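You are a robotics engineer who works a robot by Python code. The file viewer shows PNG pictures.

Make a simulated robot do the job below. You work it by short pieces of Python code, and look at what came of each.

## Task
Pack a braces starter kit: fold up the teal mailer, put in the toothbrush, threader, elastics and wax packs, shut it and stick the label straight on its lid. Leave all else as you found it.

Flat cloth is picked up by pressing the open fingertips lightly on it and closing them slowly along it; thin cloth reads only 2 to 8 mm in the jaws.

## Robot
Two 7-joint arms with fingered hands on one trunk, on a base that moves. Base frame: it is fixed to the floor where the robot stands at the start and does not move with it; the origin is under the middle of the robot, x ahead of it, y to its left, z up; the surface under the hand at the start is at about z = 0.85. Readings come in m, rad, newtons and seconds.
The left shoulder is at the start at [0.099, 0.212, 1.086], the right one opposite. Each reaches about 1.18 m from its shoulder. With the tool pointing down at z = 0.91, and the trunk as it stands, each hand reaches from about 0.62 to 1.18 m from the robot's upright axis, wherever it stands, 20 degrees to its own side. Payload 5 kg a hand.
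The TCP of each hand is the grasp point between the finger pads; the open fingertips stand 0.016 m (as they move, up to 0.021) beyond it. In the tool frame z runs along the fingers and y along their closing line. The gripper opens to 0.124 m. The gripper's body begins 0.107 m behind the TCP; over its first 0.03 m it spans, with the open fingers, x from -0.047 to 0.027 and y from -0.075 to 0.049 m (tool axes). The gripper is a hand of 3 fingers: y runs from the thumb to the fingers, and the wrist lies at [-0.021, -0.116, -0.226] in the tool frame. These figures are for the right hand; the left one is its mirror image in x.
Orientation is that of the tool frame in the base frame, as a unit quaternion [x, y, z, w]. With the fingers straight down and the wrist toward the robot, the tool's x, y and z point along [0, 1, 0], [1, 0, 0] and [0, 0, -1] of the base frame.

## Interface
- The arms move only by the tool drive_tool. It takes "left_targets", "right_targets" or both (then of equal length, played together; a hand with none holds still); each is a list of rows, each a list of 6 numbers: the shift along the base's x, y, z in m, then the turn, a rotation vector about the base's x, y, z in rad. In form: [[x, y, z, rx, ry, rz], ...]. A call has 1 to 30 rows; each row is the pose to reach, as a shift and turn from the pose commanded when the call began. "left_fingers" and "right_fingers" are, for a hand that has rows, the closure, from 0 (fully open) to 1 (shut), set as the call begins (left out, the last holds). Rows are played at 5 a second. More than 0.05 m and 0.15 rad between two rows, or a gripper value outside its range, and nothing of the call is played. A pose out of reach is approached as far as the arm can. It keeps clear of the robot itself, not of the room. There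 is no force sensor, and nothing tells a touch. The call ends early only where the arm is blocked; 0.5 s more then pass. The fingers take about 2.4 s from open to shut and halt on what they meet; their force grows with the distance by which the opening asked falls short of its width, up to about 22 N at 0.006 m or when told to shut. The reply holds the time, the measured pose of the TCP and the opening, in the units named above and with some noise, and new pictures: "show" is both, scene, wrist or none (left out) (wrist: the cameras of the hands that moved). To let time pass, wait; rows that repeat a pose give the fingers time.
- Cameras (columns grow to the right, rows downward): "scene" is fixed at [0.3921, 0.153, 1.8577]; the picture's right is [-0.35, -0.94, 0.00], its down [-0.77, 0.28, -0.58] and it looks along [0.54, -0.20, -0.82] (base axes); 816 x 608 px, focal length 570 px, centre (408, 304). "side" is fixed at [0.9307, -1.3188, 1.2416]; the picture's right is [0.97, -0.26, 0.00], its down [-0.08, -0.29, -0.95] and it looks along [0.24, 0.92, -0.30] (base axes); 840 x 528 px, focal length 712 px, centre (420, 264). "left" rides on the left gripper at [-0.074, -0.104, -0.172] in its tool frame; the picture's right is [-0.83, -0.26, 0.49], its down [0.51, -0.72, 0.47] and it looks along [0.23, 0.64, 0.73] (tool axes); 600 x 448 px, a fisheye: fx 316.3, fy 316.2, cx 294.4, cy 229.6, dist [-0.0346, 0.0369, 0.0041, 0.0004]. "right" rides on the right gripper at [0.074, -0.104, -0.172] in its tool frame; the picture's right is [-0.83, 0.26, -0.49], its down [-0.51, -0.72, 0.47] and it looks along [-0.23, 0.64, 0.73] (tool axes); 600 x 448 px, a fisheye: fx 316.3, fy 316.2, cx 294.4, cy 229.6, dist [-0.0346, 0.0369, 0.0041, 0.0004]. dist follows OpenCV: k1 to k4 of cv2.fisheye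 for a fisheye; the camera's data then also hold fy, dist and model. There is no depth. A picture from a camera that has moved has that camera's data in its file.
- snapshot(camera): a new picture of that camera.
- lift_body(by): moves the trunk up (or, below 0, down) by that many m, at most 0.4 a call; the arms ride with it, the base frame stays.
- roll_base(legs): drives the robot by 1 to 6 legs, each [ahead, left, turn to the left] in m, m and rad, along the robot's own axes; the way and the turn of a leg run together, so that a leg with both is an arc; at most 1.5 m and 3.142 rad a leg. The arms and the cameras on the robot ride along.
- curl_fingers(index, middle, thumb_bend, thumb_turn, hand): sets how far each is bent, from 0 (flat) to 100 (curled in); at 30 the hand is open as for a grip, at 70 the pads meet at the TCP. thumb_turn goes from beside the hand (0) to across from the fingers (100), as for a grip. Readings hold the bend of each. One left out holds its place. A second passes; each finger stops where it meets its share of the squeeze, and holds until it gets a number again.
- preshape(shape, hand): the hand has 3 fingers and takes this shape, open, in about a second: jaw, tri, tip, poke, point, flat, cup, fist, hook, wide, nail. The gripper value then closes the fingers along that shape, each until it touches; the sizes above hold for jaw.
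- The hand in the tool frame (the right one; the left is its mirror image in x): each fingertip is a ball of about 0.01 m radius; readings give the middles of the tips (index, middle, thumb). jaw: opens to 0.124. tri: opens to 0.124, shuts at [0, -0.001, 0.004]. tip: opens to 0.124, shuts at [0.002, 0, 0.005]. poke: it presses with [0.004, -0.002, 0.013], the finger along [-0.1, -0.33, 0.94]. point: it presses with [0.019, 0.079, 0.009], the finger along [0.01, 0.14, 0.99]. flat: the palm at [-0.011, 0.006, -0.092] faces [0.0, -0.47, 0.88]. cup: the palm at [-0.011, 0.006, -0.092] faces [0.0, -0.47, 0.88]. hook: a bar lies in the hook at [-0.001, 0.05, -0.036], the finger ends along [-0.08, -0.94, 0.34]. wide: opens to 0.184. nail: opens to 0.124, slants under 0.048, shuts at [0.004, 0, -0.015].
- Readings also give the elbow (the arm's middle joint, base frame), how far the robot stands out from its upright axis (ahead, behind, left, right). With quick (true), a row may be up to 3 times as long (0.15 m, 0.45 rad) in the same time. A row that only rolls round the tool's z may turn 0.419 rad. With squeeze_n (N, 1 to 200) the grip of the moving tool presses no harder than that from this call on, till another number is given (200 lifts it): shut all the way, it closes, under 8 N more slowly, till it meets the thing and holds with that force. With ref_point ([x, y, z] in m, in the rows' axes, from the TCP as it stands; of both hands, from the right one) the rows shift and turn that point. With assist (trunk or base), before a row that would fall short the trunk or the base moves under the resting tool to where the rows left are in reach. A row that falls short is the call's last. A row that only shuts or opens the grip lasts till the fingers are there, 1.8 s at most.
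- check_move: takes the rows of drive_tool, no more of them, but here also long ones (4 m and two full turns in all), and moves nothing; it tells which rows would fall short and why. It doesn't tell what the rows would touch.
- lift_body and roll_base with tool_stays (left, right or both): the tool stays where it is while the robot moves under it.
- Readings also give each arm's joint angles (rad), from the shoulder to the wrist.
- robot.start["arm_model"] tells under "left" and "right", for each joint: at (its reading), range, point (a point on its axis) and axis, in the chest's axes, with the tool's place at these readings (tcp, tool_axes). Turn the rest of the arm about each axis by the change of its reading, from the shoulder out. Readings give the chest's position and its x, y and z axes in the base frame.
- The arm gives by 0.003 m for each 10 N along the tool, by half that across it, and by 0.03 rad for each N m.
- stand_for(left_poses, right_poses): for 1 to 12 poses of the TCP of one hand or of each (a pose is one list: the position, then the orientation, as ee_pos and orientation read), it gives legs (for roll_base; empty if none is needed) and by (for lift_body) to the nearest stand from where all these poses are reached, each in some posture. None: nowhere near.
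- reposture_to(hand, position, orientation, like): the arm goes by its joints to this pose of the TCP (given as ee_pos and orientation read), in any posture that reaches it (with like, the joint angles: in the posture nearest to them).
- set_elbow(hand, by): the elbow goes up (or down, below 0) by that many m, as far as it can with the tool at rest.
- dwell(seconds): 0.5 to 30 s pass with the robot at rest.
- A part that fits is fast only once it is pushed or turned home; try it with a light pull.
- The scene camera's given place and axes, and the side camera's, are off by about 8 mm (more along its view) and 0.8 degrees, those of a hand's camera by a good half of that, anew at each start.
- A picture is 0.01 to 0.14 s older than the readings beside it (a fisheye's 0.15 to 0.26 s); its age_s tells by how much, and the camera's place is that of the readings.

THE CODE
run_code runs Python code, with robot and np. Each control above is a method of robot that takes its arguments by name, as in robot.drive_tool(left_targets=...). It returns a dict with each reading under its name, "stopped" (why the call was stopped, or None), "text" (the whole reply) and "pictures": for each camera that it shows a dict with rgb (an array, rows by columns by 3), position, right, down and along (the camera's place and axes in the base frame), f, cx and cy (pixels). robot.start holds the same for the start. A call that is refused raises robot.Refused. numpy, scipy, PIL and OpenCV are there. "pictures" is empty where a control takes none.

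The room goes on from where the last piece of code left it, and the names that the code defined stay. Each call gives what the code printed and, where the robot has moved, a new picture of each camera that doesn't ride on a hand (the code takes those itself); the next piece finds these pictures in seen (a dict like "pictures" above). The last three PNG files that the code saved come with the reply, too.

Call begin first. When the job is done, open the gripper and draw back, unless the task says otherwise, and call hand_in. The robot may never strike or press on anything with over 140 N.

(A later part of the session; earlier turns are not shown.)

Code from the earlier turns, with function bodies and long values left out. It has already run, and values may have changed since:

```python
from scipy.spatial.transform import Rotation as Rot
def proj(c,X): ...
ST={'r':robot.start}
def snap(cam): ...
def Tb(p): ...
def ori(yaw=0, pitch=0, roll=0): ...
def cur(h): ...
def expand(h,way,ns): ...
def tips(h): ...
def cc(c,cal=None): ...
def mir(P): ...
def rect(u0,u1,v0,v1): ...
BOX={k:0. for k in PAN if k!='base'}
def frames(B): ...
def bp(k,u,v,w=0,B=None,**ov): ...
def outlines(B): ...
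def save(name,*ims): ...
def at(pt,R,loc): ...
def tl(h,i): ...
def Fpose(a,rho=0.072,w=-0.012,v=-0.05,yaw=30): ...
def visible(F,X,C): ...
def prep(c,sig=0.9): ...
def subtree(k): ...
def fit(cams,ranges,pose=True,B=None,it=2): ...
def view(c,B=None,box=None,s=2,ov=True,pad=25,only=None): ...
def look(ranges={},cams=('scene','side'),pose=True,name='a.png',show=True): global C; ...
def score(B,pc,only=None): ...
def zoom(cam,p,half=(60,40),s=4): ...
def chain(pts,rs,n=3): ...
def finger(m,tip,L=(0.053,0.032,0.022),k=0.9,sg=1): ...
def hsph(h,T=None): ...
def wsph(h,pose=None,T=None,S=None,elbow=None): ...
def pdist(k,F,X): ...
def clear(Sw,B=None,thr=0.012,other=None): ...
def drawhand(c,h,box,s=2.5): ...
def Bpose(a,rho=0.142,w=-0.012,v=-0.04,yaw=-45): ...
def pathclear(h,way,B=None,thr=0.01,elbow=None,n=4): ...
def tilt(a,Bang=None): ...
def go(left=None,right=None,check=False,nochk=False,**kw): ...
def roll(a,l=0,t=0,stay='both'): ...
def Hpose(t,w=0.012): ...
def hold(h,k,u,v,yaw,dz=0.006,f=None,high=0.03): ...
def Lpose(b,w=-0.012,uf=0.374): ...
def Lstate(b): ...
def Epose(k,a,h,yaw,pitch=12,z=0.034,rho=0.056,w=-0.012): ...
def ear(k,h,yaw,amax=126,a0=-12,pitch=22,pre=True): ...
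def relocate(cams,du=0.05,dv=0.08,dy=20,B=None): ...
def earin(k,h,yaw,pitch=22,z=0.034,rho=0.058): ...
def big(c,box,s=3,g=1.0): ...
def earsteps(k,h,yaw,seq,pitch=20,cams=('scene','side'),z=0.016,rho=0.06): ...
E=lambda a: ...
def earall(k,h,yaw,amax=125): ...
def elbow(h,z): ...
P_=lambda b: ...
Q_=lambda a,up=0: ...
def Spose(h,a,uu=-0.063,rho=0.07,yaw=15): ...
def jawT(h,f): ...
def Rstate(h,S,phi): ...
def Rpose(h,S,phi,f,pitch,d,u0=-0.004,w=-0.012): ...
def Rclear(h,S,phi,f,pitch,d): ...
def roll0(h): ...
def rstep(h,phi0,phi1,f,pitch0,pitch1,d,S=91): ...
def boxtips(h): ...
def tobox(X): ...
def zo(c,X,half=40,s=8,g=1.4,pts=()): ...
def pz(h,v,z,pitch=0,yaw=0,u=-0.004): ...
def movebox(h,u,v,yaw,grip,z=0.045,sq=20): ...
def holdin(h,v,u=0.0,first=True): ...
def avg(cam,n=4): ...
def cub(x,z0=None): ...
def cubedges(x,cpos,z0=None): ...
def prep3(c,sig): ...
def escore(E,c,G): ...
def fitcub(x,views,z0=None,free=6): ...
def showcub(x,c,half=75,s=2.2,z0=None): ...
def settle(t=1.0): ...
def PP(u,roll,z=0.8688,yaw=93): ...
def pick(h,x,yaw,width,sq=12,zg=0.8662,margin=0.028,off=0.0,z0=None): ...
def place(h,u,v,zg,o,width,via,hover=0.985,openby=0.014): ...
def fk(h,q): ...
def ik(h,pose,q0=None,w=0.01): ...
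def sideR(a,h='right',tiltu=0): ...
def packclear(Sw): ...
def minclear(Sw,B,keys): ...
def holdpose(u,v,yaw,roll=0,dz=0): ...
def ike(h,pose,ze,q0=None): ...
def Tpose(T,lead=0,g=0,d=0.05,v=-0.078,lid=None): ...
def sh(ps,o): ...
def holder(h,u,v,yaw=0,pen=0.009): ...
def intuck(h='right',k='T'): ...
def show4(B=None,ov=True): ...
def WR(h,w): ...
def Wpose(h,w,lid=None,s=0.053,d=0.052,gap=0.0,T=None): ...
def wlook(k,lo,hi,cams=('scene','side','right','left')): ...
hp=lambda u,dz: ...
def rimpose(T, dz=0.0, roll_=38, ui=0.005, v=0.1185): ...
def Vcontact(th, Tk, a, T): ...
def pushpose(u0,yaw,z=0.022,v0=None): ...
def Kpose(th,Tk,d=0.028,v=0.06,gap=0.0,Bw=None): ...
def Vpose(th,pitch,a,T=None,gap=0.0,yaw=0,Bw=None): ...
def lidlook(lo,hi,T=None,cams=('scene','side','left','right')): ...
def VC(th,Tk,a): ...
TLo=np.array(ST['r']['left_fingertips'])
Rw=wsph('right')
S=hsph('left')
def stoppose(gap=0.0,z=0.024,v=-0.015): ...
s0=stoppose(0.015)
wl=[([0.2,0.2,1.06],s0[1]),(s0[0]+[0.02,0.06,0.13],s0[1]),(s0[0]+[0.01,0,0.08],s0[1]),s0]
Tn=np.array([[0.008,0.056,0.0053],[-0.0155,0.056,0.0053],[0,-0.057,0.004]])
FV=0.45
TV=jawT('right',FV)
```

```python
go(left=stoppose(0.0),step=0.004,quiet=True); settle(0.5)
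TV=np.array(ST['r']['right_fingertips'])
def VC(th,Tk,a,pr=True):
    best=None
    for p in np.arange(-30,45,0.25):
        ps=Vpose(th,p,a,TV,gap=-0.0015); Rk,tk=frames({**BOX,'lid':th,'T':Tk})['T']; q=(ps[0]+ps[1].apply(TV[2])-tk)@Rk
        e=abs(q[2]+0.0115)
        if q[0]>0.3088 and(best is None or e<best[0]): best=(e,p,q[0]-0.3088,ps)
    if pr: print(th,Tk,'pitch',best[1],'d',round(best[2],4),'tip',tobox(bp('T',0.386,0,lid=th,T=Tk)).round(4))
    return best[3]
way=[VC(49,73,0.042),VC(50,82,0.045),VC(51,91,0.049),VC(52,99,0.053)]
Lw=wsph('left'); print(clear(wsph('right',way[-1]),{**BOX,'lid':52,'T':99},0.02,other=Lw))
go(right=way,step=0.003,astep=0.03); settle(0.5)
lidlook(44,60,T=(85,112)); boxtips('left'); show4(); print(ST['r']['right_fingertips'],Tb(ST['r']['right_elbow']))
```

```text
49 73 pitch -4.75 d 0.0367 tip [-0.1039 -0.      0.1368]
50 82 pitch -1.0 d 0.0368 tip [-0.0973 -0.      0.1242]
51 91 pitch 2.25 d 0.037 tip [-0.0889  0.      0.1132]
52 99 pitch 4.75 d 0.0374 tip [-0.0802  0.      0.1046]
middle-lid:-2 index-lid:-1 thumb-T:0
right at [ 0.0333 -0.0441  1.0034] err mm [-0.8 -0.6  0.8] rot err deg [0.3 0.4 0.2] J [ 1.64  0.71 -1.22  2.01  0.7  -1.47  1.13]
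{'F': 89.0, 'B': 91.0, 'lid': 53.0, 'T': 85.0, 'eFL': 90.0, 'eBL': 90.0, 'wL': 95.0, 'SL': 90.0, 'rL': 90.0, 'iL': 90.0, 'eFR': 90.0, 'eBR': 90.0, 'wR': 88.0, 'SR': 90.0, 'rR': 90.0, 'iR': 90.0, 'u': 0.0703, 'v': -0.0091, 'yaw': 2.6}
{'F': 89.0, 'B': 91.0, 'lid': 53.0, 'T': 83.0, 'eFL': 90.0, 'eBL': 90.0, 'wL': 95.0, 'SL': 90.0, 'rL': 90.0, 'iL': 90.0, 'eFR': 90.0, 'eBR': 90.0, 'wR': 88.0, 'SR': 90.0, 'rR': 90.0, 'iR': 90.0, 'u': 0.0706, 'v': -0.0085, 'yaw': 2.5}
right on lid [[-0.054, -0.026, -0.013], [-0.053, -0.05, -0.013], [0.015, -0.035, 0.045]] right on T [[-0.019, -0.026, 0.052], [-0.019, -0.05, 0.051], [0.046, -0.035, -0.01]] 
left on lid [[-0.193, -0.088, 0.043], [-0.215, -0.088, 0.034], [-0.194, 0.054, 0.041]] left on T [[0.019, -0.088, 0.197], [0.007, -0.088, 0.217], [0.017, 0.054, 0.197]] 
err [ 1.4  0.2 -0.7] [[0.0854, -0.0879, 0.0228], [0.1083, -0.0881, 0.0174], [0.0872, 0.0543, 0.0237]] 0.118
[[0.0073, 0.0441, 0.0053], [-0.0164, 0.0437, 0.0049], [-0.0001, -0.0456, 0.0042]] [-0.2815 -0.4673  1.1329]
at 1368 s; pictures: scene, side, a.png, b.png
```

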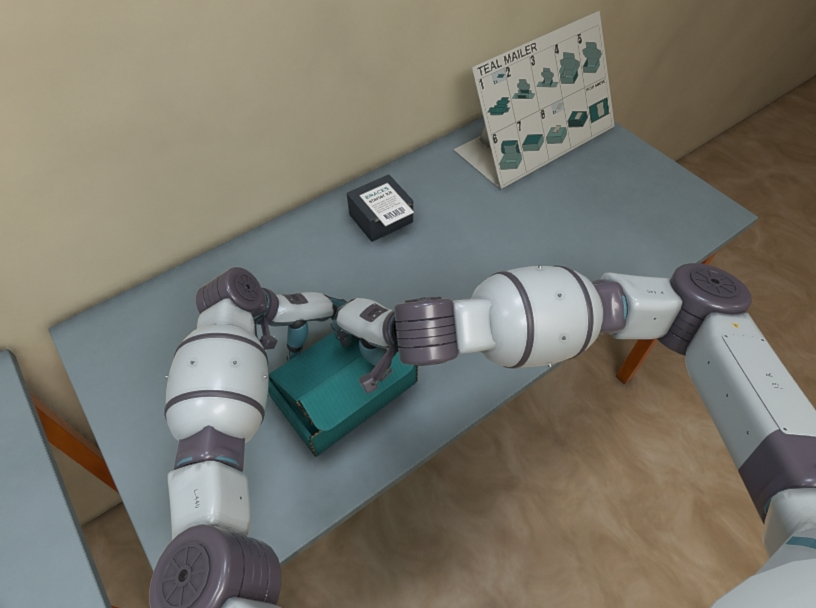

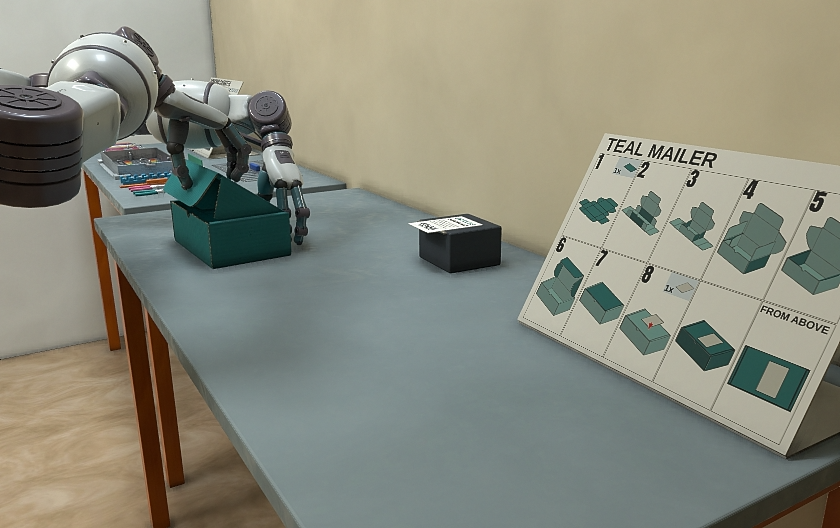

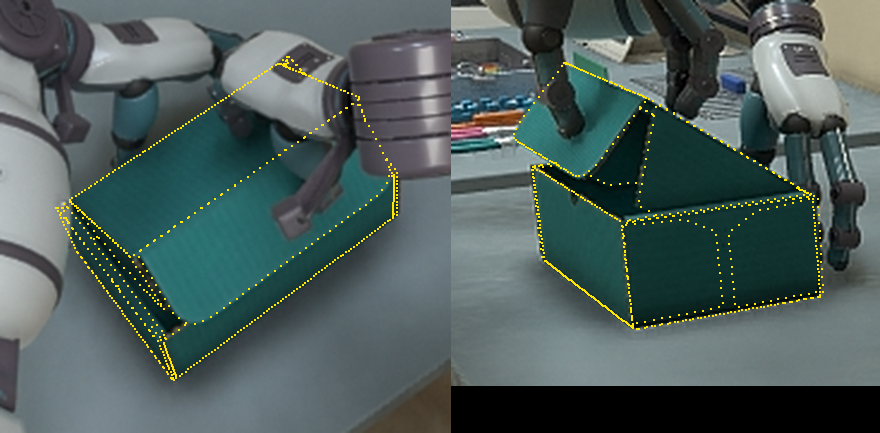

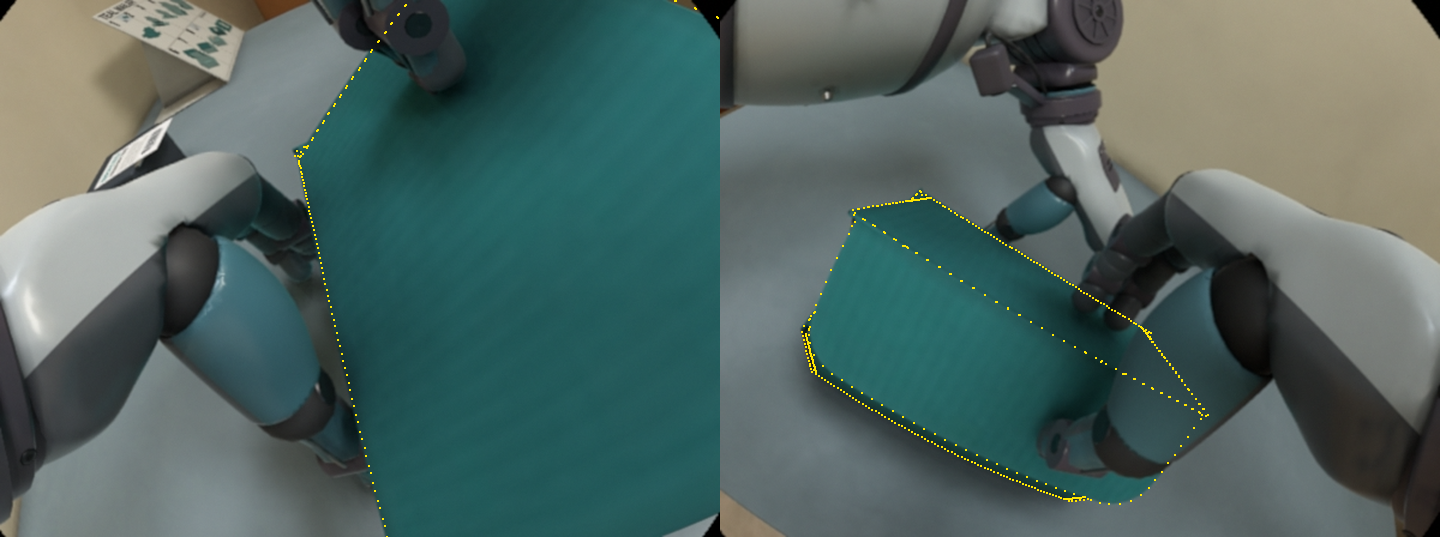

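```python
TV=np.array(ST['r']['right_fingertips'])
way=[VC(53,88,0.054),VC(53,95,0.055),VC(53,101,0.056)]
go(right=way,step=0.003,astep=0.03); settle(0.5)
lidlook(46,62,T=(80,112)); boxtips('left'); show4(); print(ST['r']['right_fingertips'],tobox(bp('T',0.386,0)),tobox(bp('F',-0.16,0,0.001)))
```

```text
53 88 pitch 6.0 d 0.0496 tip [-0.0931  0.      0.1099]
53 95 pitch 11.0 d 0.054 tip [-0.0853 -0.      0.1045]
53 101 pitch 15.75 d 0.0586 tip [-0.0782 -0.      0.1007]
right at [ 0.032  -0.042   0.9924] err mm [-1.9 -1.4  1.5] rot err deg [ 0.  -0.   0.1] J [ 1.57  0.74 -1.25  2.1   0.44 -1.41  1.22]
{'F': 89.0, 'B': 91.0, 'lid': 59.0, 'T': 94.0, 'eFL': 90.0, 'eBL': 90.0, 'wL': 95.0, 'SL': 90.0, 'rL': 90.0, 'iL': 90.0, 'eFR': 90.0, 'eBR': 90.0, 'wR': 88.0, 'SR': 90.0, 'rR': 90.0, 'iR': 90.0, 'u': 0.0703, 'v': -0.0092, 'yaw': 1.9}
{'F': 89.0, 'B': 89.0, 'lid': 60.0, 'T': 89.0, 'eFL': 90.0, 'eBL': 90.0, 'wL': 95.0, 'SL': 90.0, 'rL': 90.0, 'iL': 90.0, 'eFR': 90.0, 'eBR': 90.0, 'wR': 88.0, 'SR': 90.0, 'rR': 90.0, 'iR': 90.0, 'u': 0.0704, 'v': -0.0093, 'yaw': 1.9}
right on lid [[-0.053, -0.023, -0.017], [-0.053, -0.047, -0.017], [0.01, -0.032, 0.047]] right on T [[-0.018, -0.023, 0.053], [-0.018, -0.047, 0.052], [0.047, -0.032, -0.009]] 
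left on lid [[-0.187, -0.09, 0.046], [-0.209, -0.087, 0.04], [-0.188, 0.051, 0.046]] left on T [[0.043, -0.09, 0.188], [0.037, -0.087, 0.21], [0.043, 0.051, 0.189]] 
err [ 0.7 -0.8 -0.7] [[0.0871, -0.0898, 0.024], [0.1086, -0.087, 0.0177], [0.0876, 0.0509, 0.0231]] 0.1122
[[0.0073, 0.0441, 0.0053], [-0.0164, 0.0437, 0.0049], [0.0002, -0.0454, 0.0028]] [-0.0908  0.      0.0944] [-0.0771  0.      0.0834]
at 1371 s; pictures: scene, side, a.png, b.png
```

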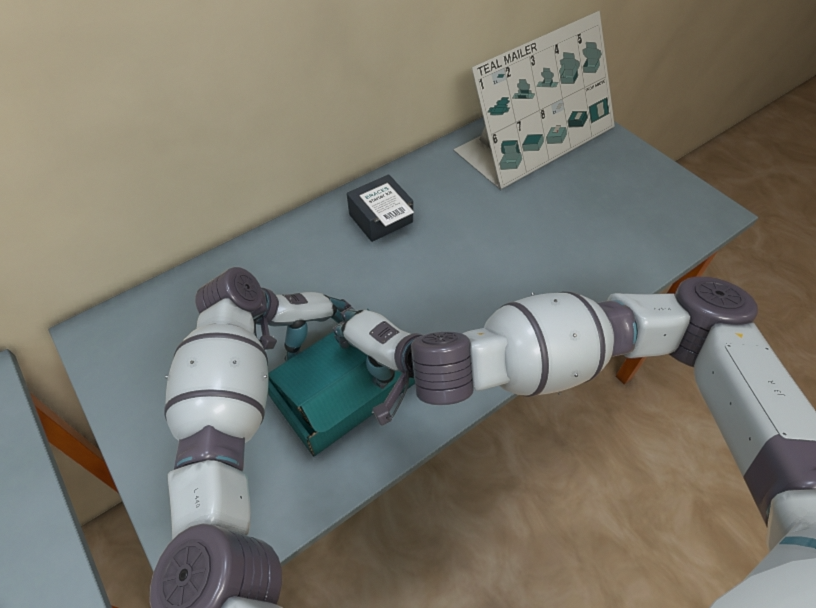

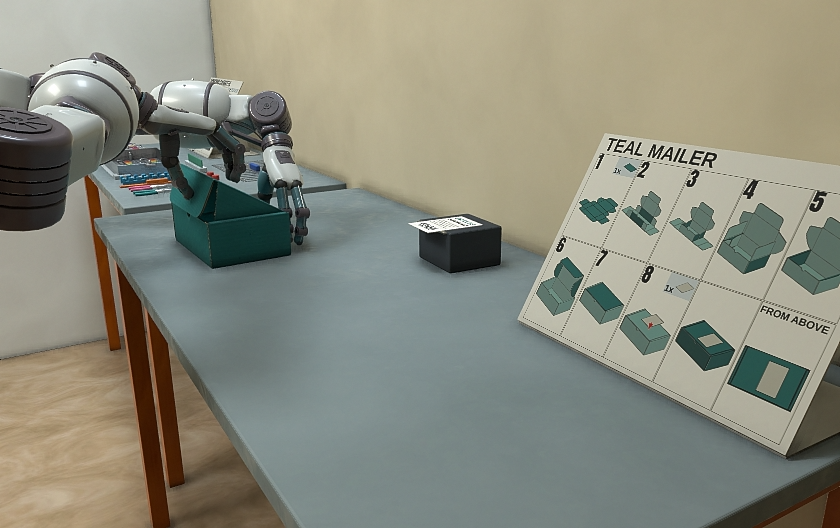

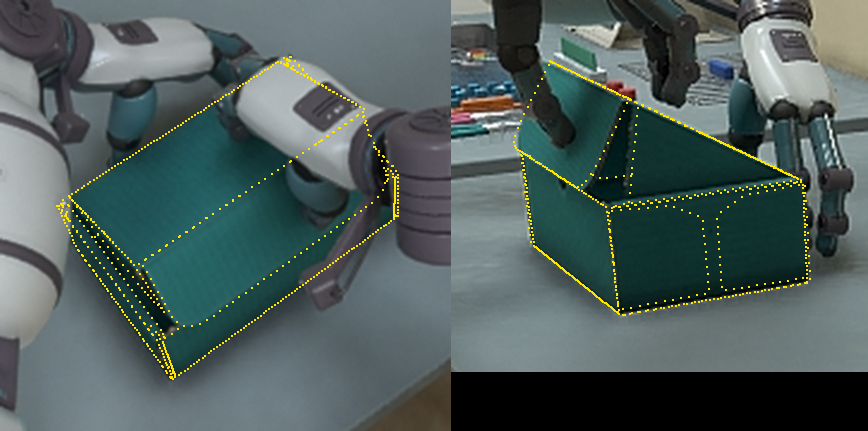

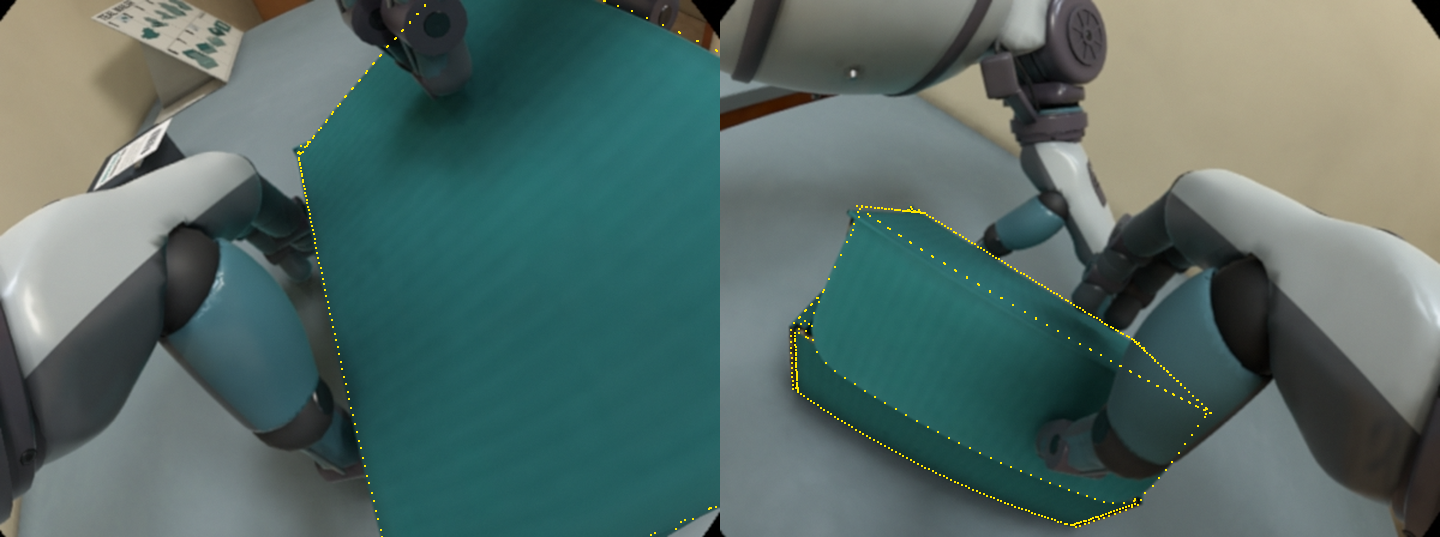

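```python
def sidezoom(name='c.png',s=9,ov=True):
    c=avg('side',4); X=bp('base',-0.06,-0.11,0.11); u,v=proj(cc(c),X).astype(int); box=(u-45,v-45,u+40,v+35)
    c2=dict(c); c2['rgb']=np.clip(255*(c['rgb']/255.)**(1/1.6),0,255).astype(np.uint8)
    save(name,view(c2,box=box,s=s,ov=False),view(c2,box=box,s=s,ov=ov)); return c
cs=[avg('side',3),avg('scene',3),avg('right',2)]
for T in (88,90,92,94,96):
    print(T,[round(score({**BOX,'T':T,'lid':l},[prep(c) for c in cs],['T','lid','wR','wL']),1) for l in (57,58,59,60,61,62)])
c=sidezoom()
```

```text
88 [np.float64(63.4), np.float64(73.9), np.float64(88.1), np.float64(68.2), np.float64(75.0), np.float64(72.0)]
90 [np.float64(61.9), np.float64(76.4), np.float64(82.8), np.float64(102.1), np.float64(82.1), np.float64(70.0)]
92 [np.float64(64.1), np.float64(67.7), np.float64(79.6), np.float64(93.0), np.float64(116.1), np.float64(82.7)]
94 [np.float64(60.6), np.float64(64.4), np.float64(70.8), np.float64(81.3), np.float64(93.3), np.float64(107.3)]
96 [np.float64(56.4), np.float64(60.2), np.float64(65.6), np.float64(68.3), np.float64(82.2), np.float64(82.3)]
at 1377 s; pictures: c.png
```

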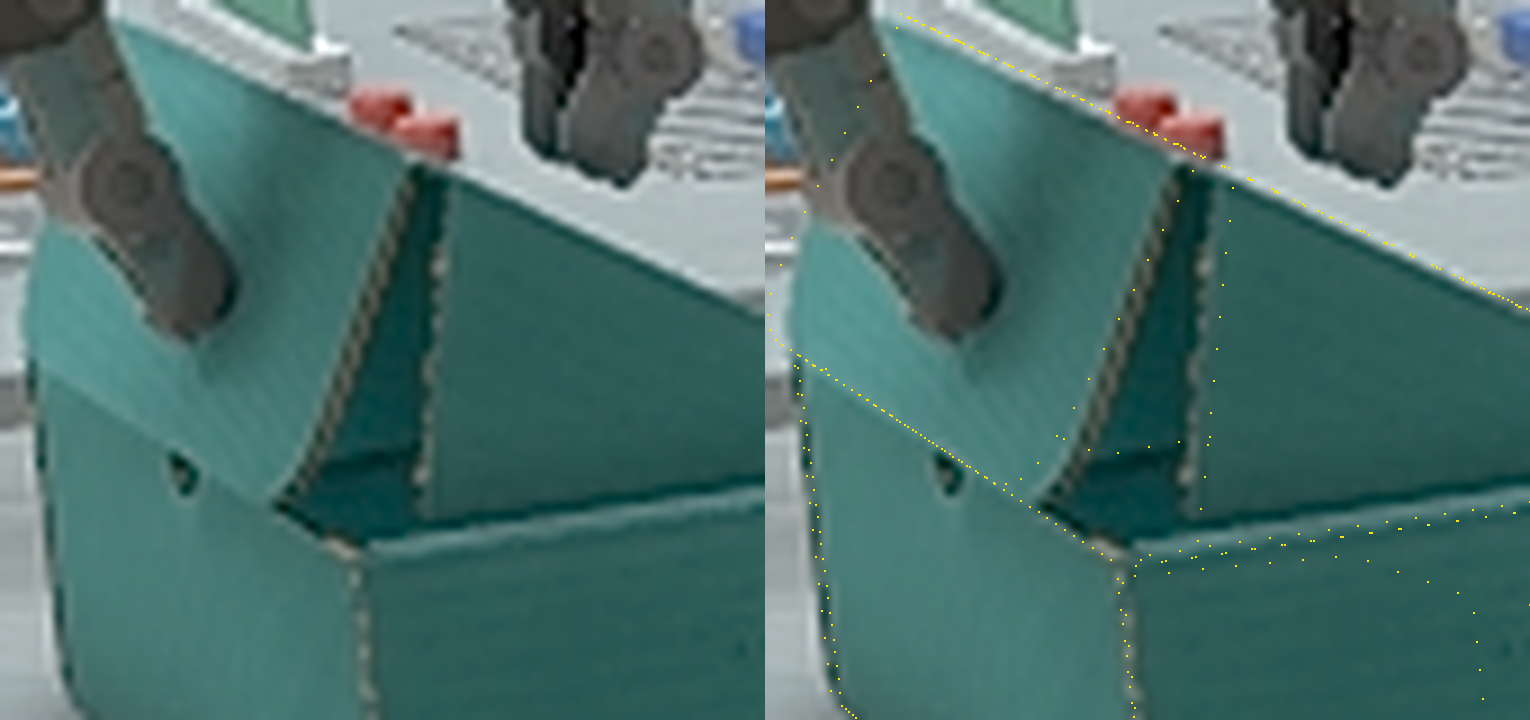

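```python
BOX.update(lid=61,T=92.5,B=89)
Rb=Rot.from_euler('z',BOX['yaw'],degrees=True)
p,R=cur('right')
go(right=[(p+Rb.apply([0.002,0,0.003]),R),(p+Rb.apply([0.011,0,0.005]),R)],step=0.002,quiet=True); settle(0.5)
def fit2(l0,T0,cs,Bs=(87,89,91),dl=4,dT=8):
    pc=[prep(c) for c in cs]; best=None
    for Bw in Bs:
        for l in np.arange(l0-dl,l0+dl+0.1,1):
            for T in np.arange(T0-dT,T0+dT+0.1,2):
                s=score({**BOX,'T':T,'lid':l,'B':Bw},pc,['T','lid','wR','wL'])
                if best is None or s>best[0]: best=(s,l,T,Bw)
    _,l,T,Bw=best; BOX.update(lid=float(l),T=float(T),B=float(Bw)); fit(cs,{'T':(T-2,T+2)},True)
    R,t=frames(BOX)['T']; print('score',round(best[0],1),'tip',tobox(bp('T',0.386,0)).round(4),'wall',tobox(bp('F',-0.16,0,0.001)).round(4),'thumb on T',((tips('right')[2]-t)@R-[0.3088,0,0]).round(4))
C={n:snap(n) for n in('scene','side','right','left')}
fit2(59,101,list(C.values())); show4(); c=sidezoom()
```

```text
{'F': 89.0, 'B': 89.0, 'lid': 58.0, 'T': 106.0, 'eFL': 90.0, 'eBL': 90.0, 'wL': 95.0, 'SL': 90.0, 'rL': 90.0, 'iL': 90.0, 'eFR': 90.0, 'eBR': 90.0, 'wR': 88.0, 'SR': 90.0, 'rR': 90.0, 'iR': 90.0, 'u': 0.0703, 'v': -0.0081, 'yaw': 2.4}
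score 159.0 tip [-0.0697 -0.      0.0904] wall [-0.0771  0.      0.0834] thumb on T [ 0.0413 -0.0322 -0.0118]
at 1384 s; pictures: scene, side, a.png, b.png, c.png
```

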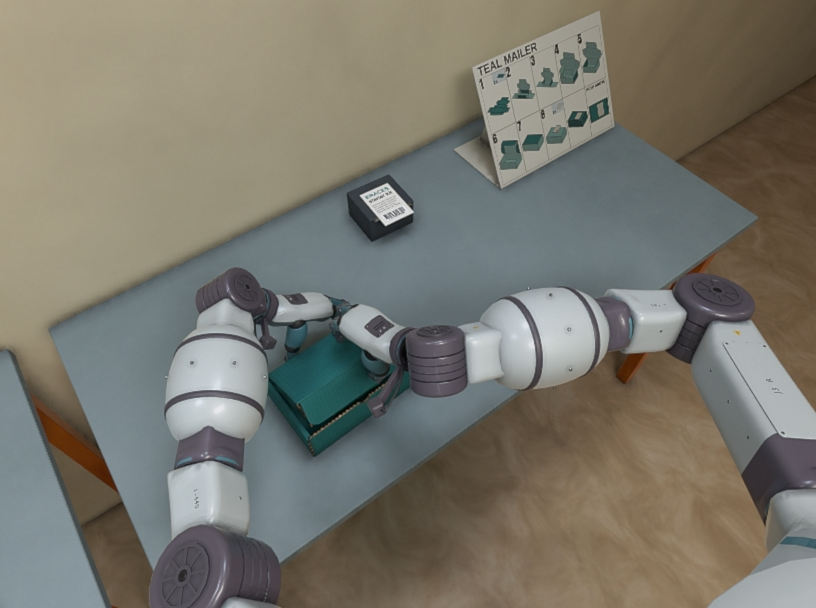

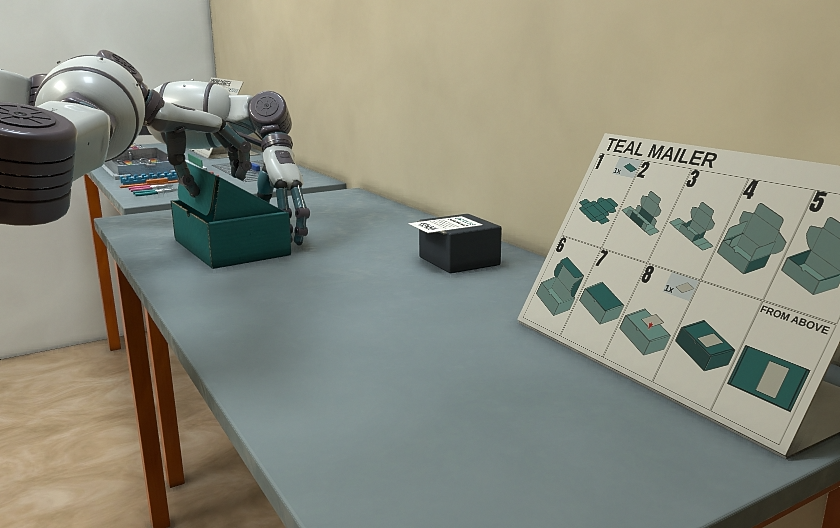

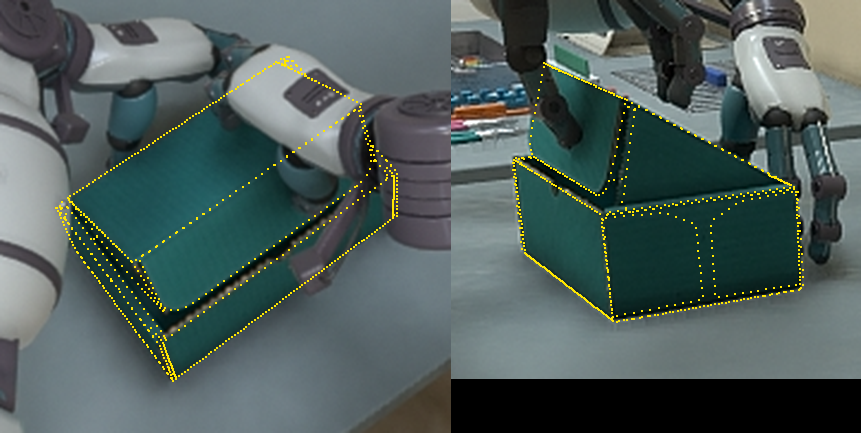

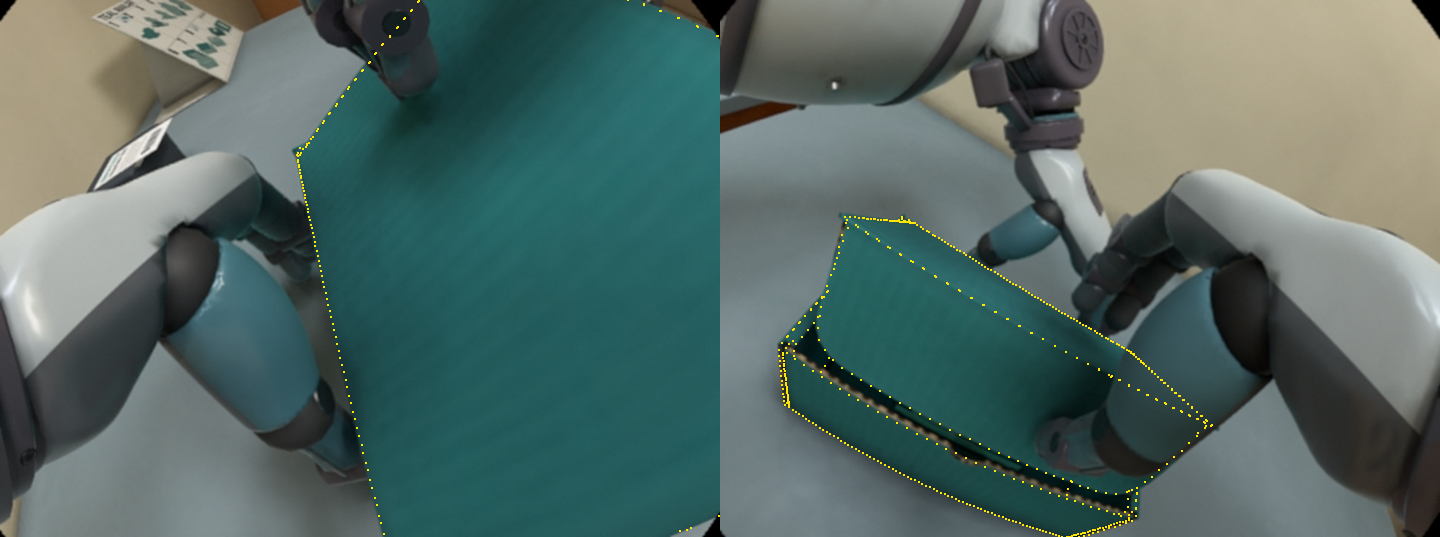

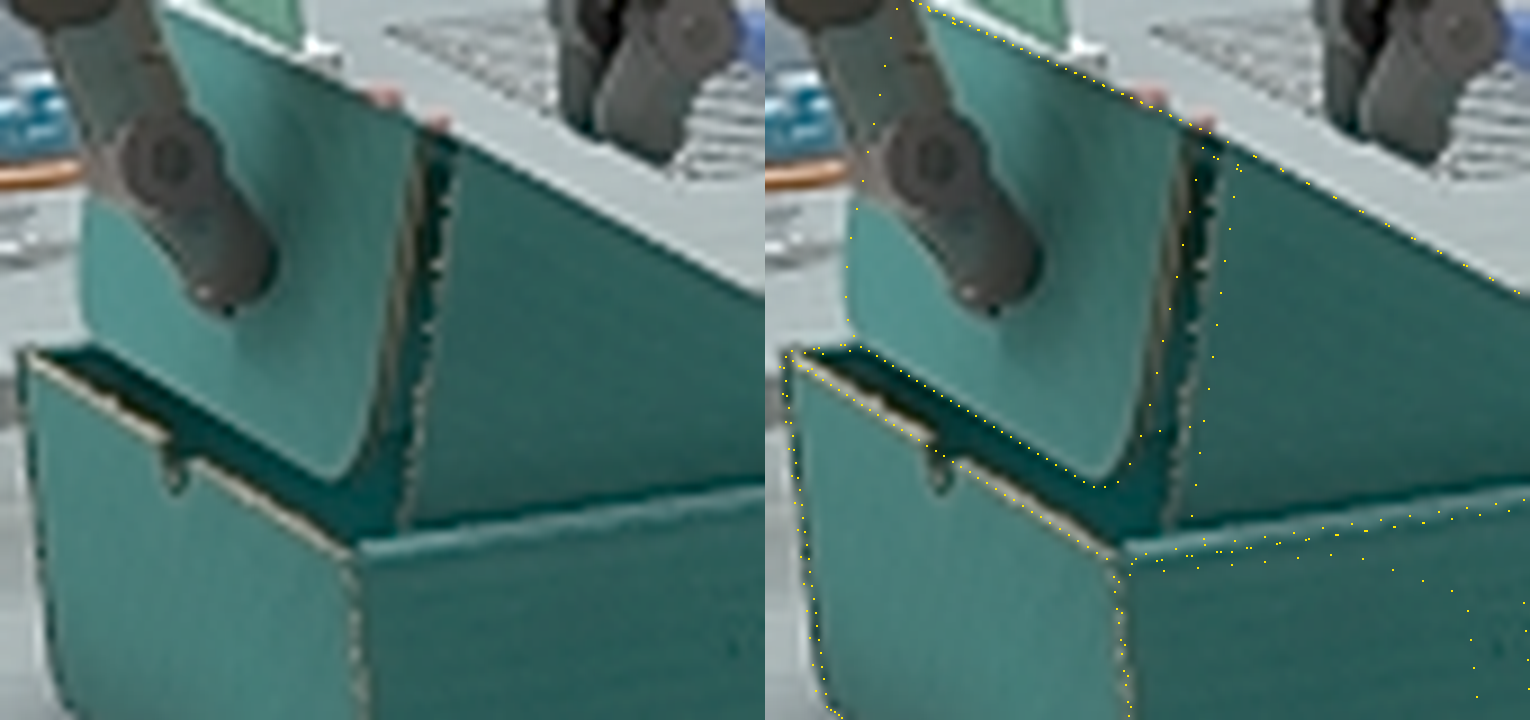

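```python
TV=np.array(ST['r']['right_fingertips']); p,R=cur('right')
Rk,tk=frames(BOX)['T']; q0=(p+R.apply(TV[2])-tk)@Rk; print(q0-[0.3088,0,0])
def thumbpose(th,T,gapf):
    X=bp('T',*q0,lid=th,T=T); Rl,tl_=frames({**BOX,'lid':th})['lid']; best=None
    for pt in np.arange(10,35,0.25):
        ps=at(X,ori(BOX['yaw'],pt,0),TV[2]); w=((ps[0]+ps[1].apply(TV[:2])-tl_)@Rl)[:,2].max()
        e=abs(-w-0.0105-gapf)
        if best is None or e<best[0]: best=(e,pt,ps)
    print(th,T,'pitch',best[1],'tip',tobox(bp('T',0.386,0,lid=th,T=T)).round(4),clear(wsph('right',best[2]),{**BOX,'lid':th,'T':T},0.012)); return best[2]
way=[thumbpose(60.5,105,0.007),thumbpose(63,104,0.005),thumbpose(66,102.5,0.002),thumbpose(68,101,0.0)]
go(right=way,step=0.003,astep=0.03); settle(0.5)
C={n:snap(n) for n in('scene','side','right','left')}
fit2(68,100,list(C.values()),Bs=(89,),dT=6); show4(); c=sidezoom()
```

```text
[ 0.0415 -0.0313 -0.0098]
60.5 105 pitch 12.5 tip [-0.0711 -0.      0.0843] thumb-T:-2 index-lid:6 middle-lid:6
63 104 pitch 13.5 tip [-0.0724 -0.      0.0781] thumb-T:-2 index-lid:4 middle-lid:4
66 102.5 pitch 14.0 tip [-0.0739 -0.      0.0707] thumb-T:-2 index-lid:1 middle-lid:1
68 101 pitch 14.25 tip [-0.0753  0.      0.0658] thumb-T:-2 index-lid:-1 middle-lid:-1 thumb-F:8
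right at [ 0.0357 -0.0401  0.9708] err mm [-0.7  0.6  0.8] rot err deg [ 0.1  0.2 -0. ] J [ 1.56  0.73 -1.26  2.07  0.44 -1.4   1.22]
{'F': 89.0, 'B': 89.0, 'lid': 66.0, 'T': 100.0, 'eFL': 90.0, 'eBL': 90.0, 'wL': 95.0, 'SL': 90.0, 'rL': 90.0, 'iL': 90.0, 'eFR': 90.0, 'eBR': 90.0, 'wR': 88.0, 'SR': 90.0, 'rR': 90.0, 'iR': 90.0, 'u': 0.0688, 'v': -0.0088, 'yaw': 2.6}
score 108.5 tip [-0.0772  0.      0.0715] wall [-0.0771 -0.      0.0834] thumb on T [ 0.046  -0.0296 -0.0081]
at 1392 s; pictures: scene, side, a.png, b.png, c.png
```

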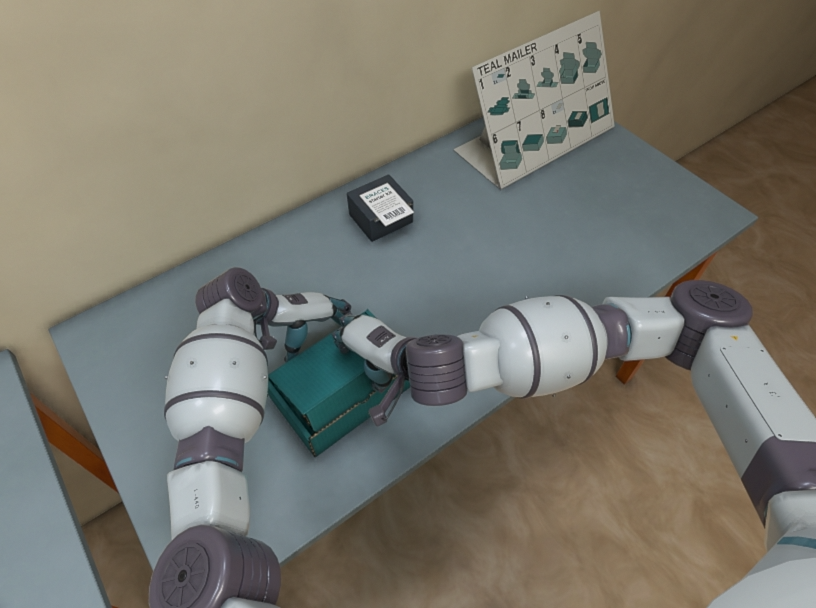

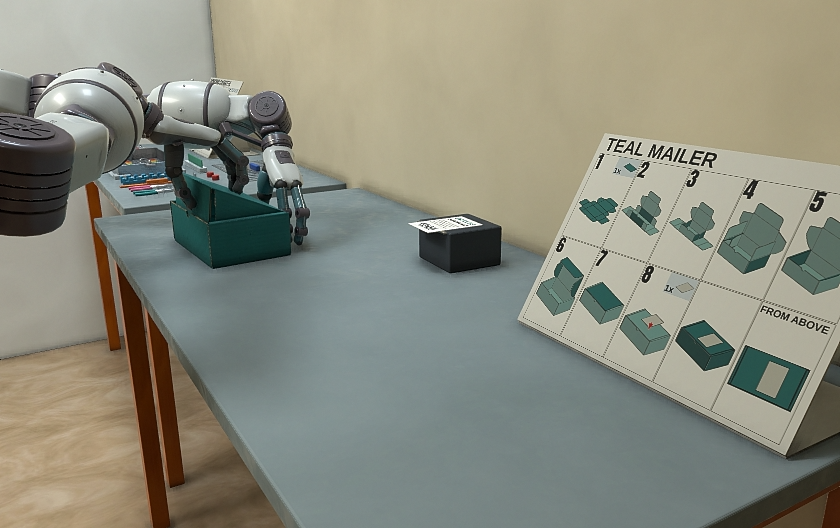

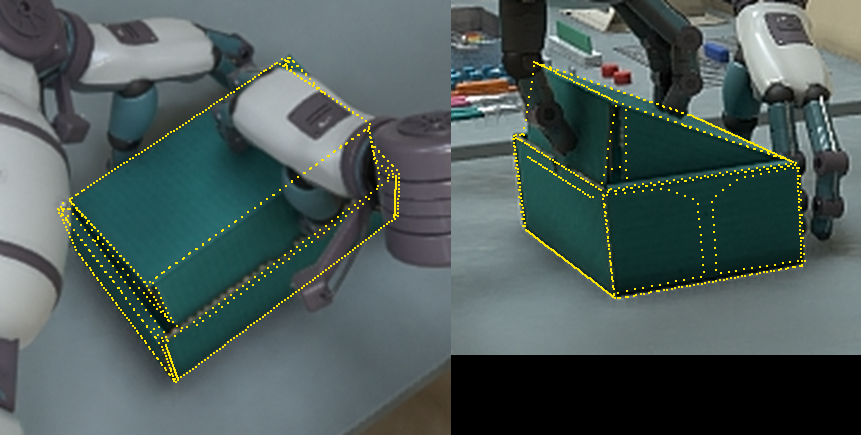

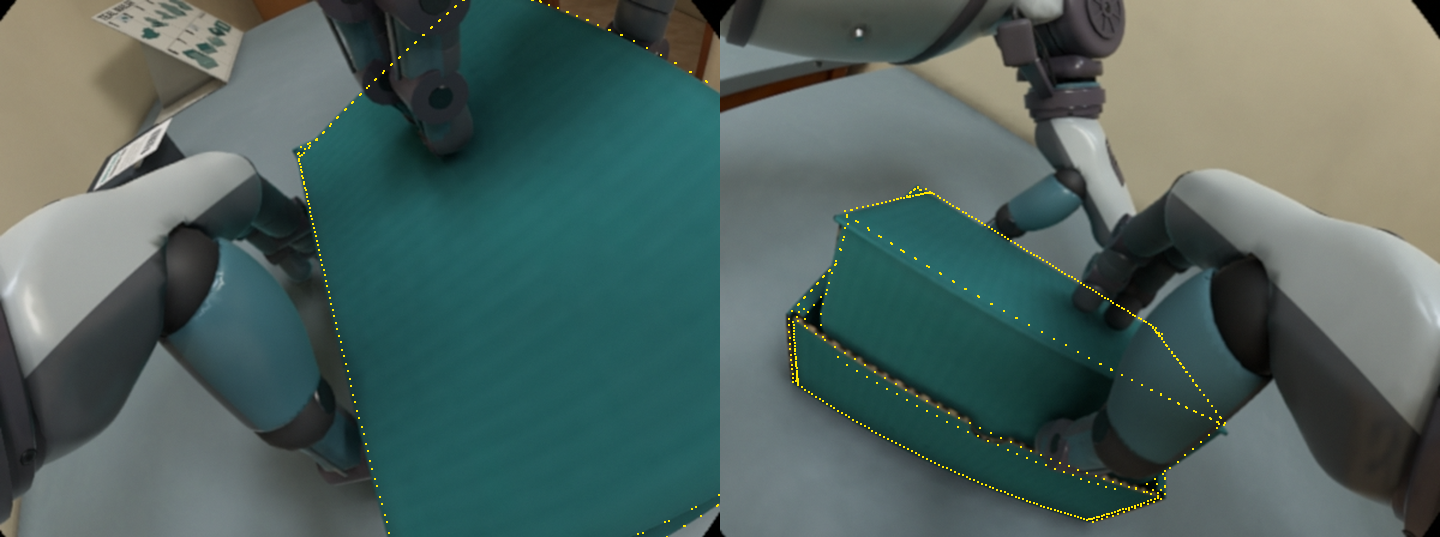

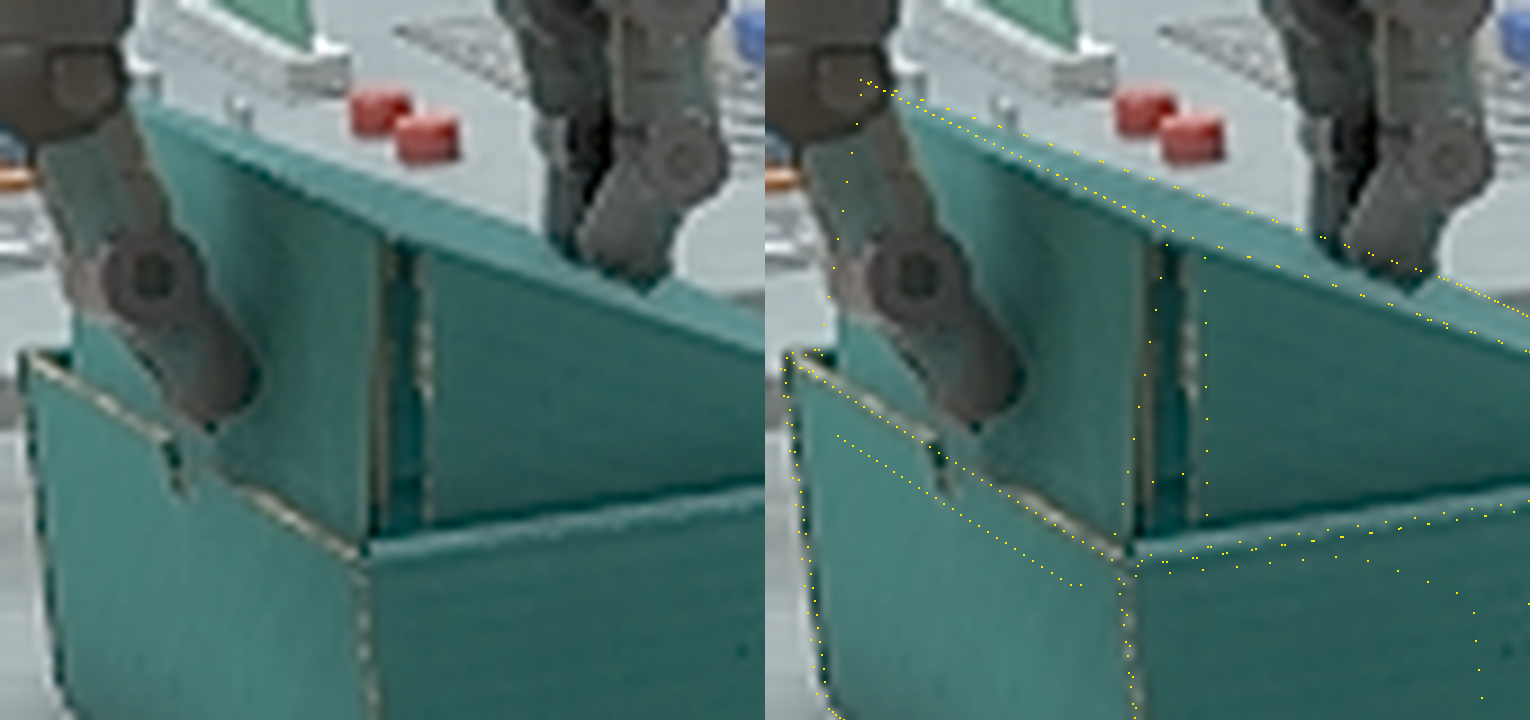

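```python
BOX.update(lid=67.5,T=100,u=0.0698,v=-0.0086,yaw=2.4)
Rl,tl_=frames(BOX)['lid']; print(((tips('right')-tl_)@Rl-[0.3088,0,0]).round(4))
seq=[(69,12,0.058,99),(71.5,9,0.052,98),(75,5,0.047,96),(80,2,0.044,94),(85,0.5,0.043,91)]
way=[Vpose(th,p,a,TV,gap=-0.001) for th,p,a,T in seq]
for ps,(th,p,a,T) in zip(way,seq): print(th,clear(wsph('right',ps),{**BOX,'lid':th,'T':T},0.012,other=wsph('left')))
go(right=way,step=0.003,astep=0.03); settle(0.5)
look({'lid':(78,92)},cams=('scene','side','right','left'),show=False); boxtips('right'); show4(ov=False); c=sidezoom()
```

```text
[[-0.0691 -0.0226 -0.0103]
 [-0.0685 -0.0463 -0.0103]
 [ 0.002  -0.0301  0.0432]]
69 index-lid:-1 middle-lid:-1 thumb-T:10
71.5 index-lid:-1 middle-lid:-1
75 index-lid:-1 middle-lid:-1
80 index-lid:-1 middle-lid:-1
85 index-lid:-1 middle-lid:-1
right at [ 0.0016 -0.0417  0.9627] err mm [0.9 0.2 1.5] rot err deg [ 0.2 -0.2 -0.2] J [ 1.58  0.71 -1.24  2.05  0.7  -1.5   1.17]
{'F': 89.0, 'B': 89.0, 'lid': 78.0, 'T': 100.0, 'eFL': 90.0, 'eBL': 90.0, 'wL': 95.0, 'SL': 90.0, 'rL': 90.0, 'iL': 90.0, 'eFR': 90.0, 'eBR': 90.0, 'wR': 88.0, 'SR': 90.0, 'rR': 90.0, 'iR': 90.0, 'u': 0.0696, 'v': -0.0097, 'yaw': 0.7}
err [0.5 0.5 1.9] [[-0.026, -0.0211, 0.1069], [-0.0246, -0.0447, 0.1062], [-0.1134, -0.0326, 0.106]] 0.0675
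at 1398 s; pictures: scene, side, a.png, b.png, c.png
```

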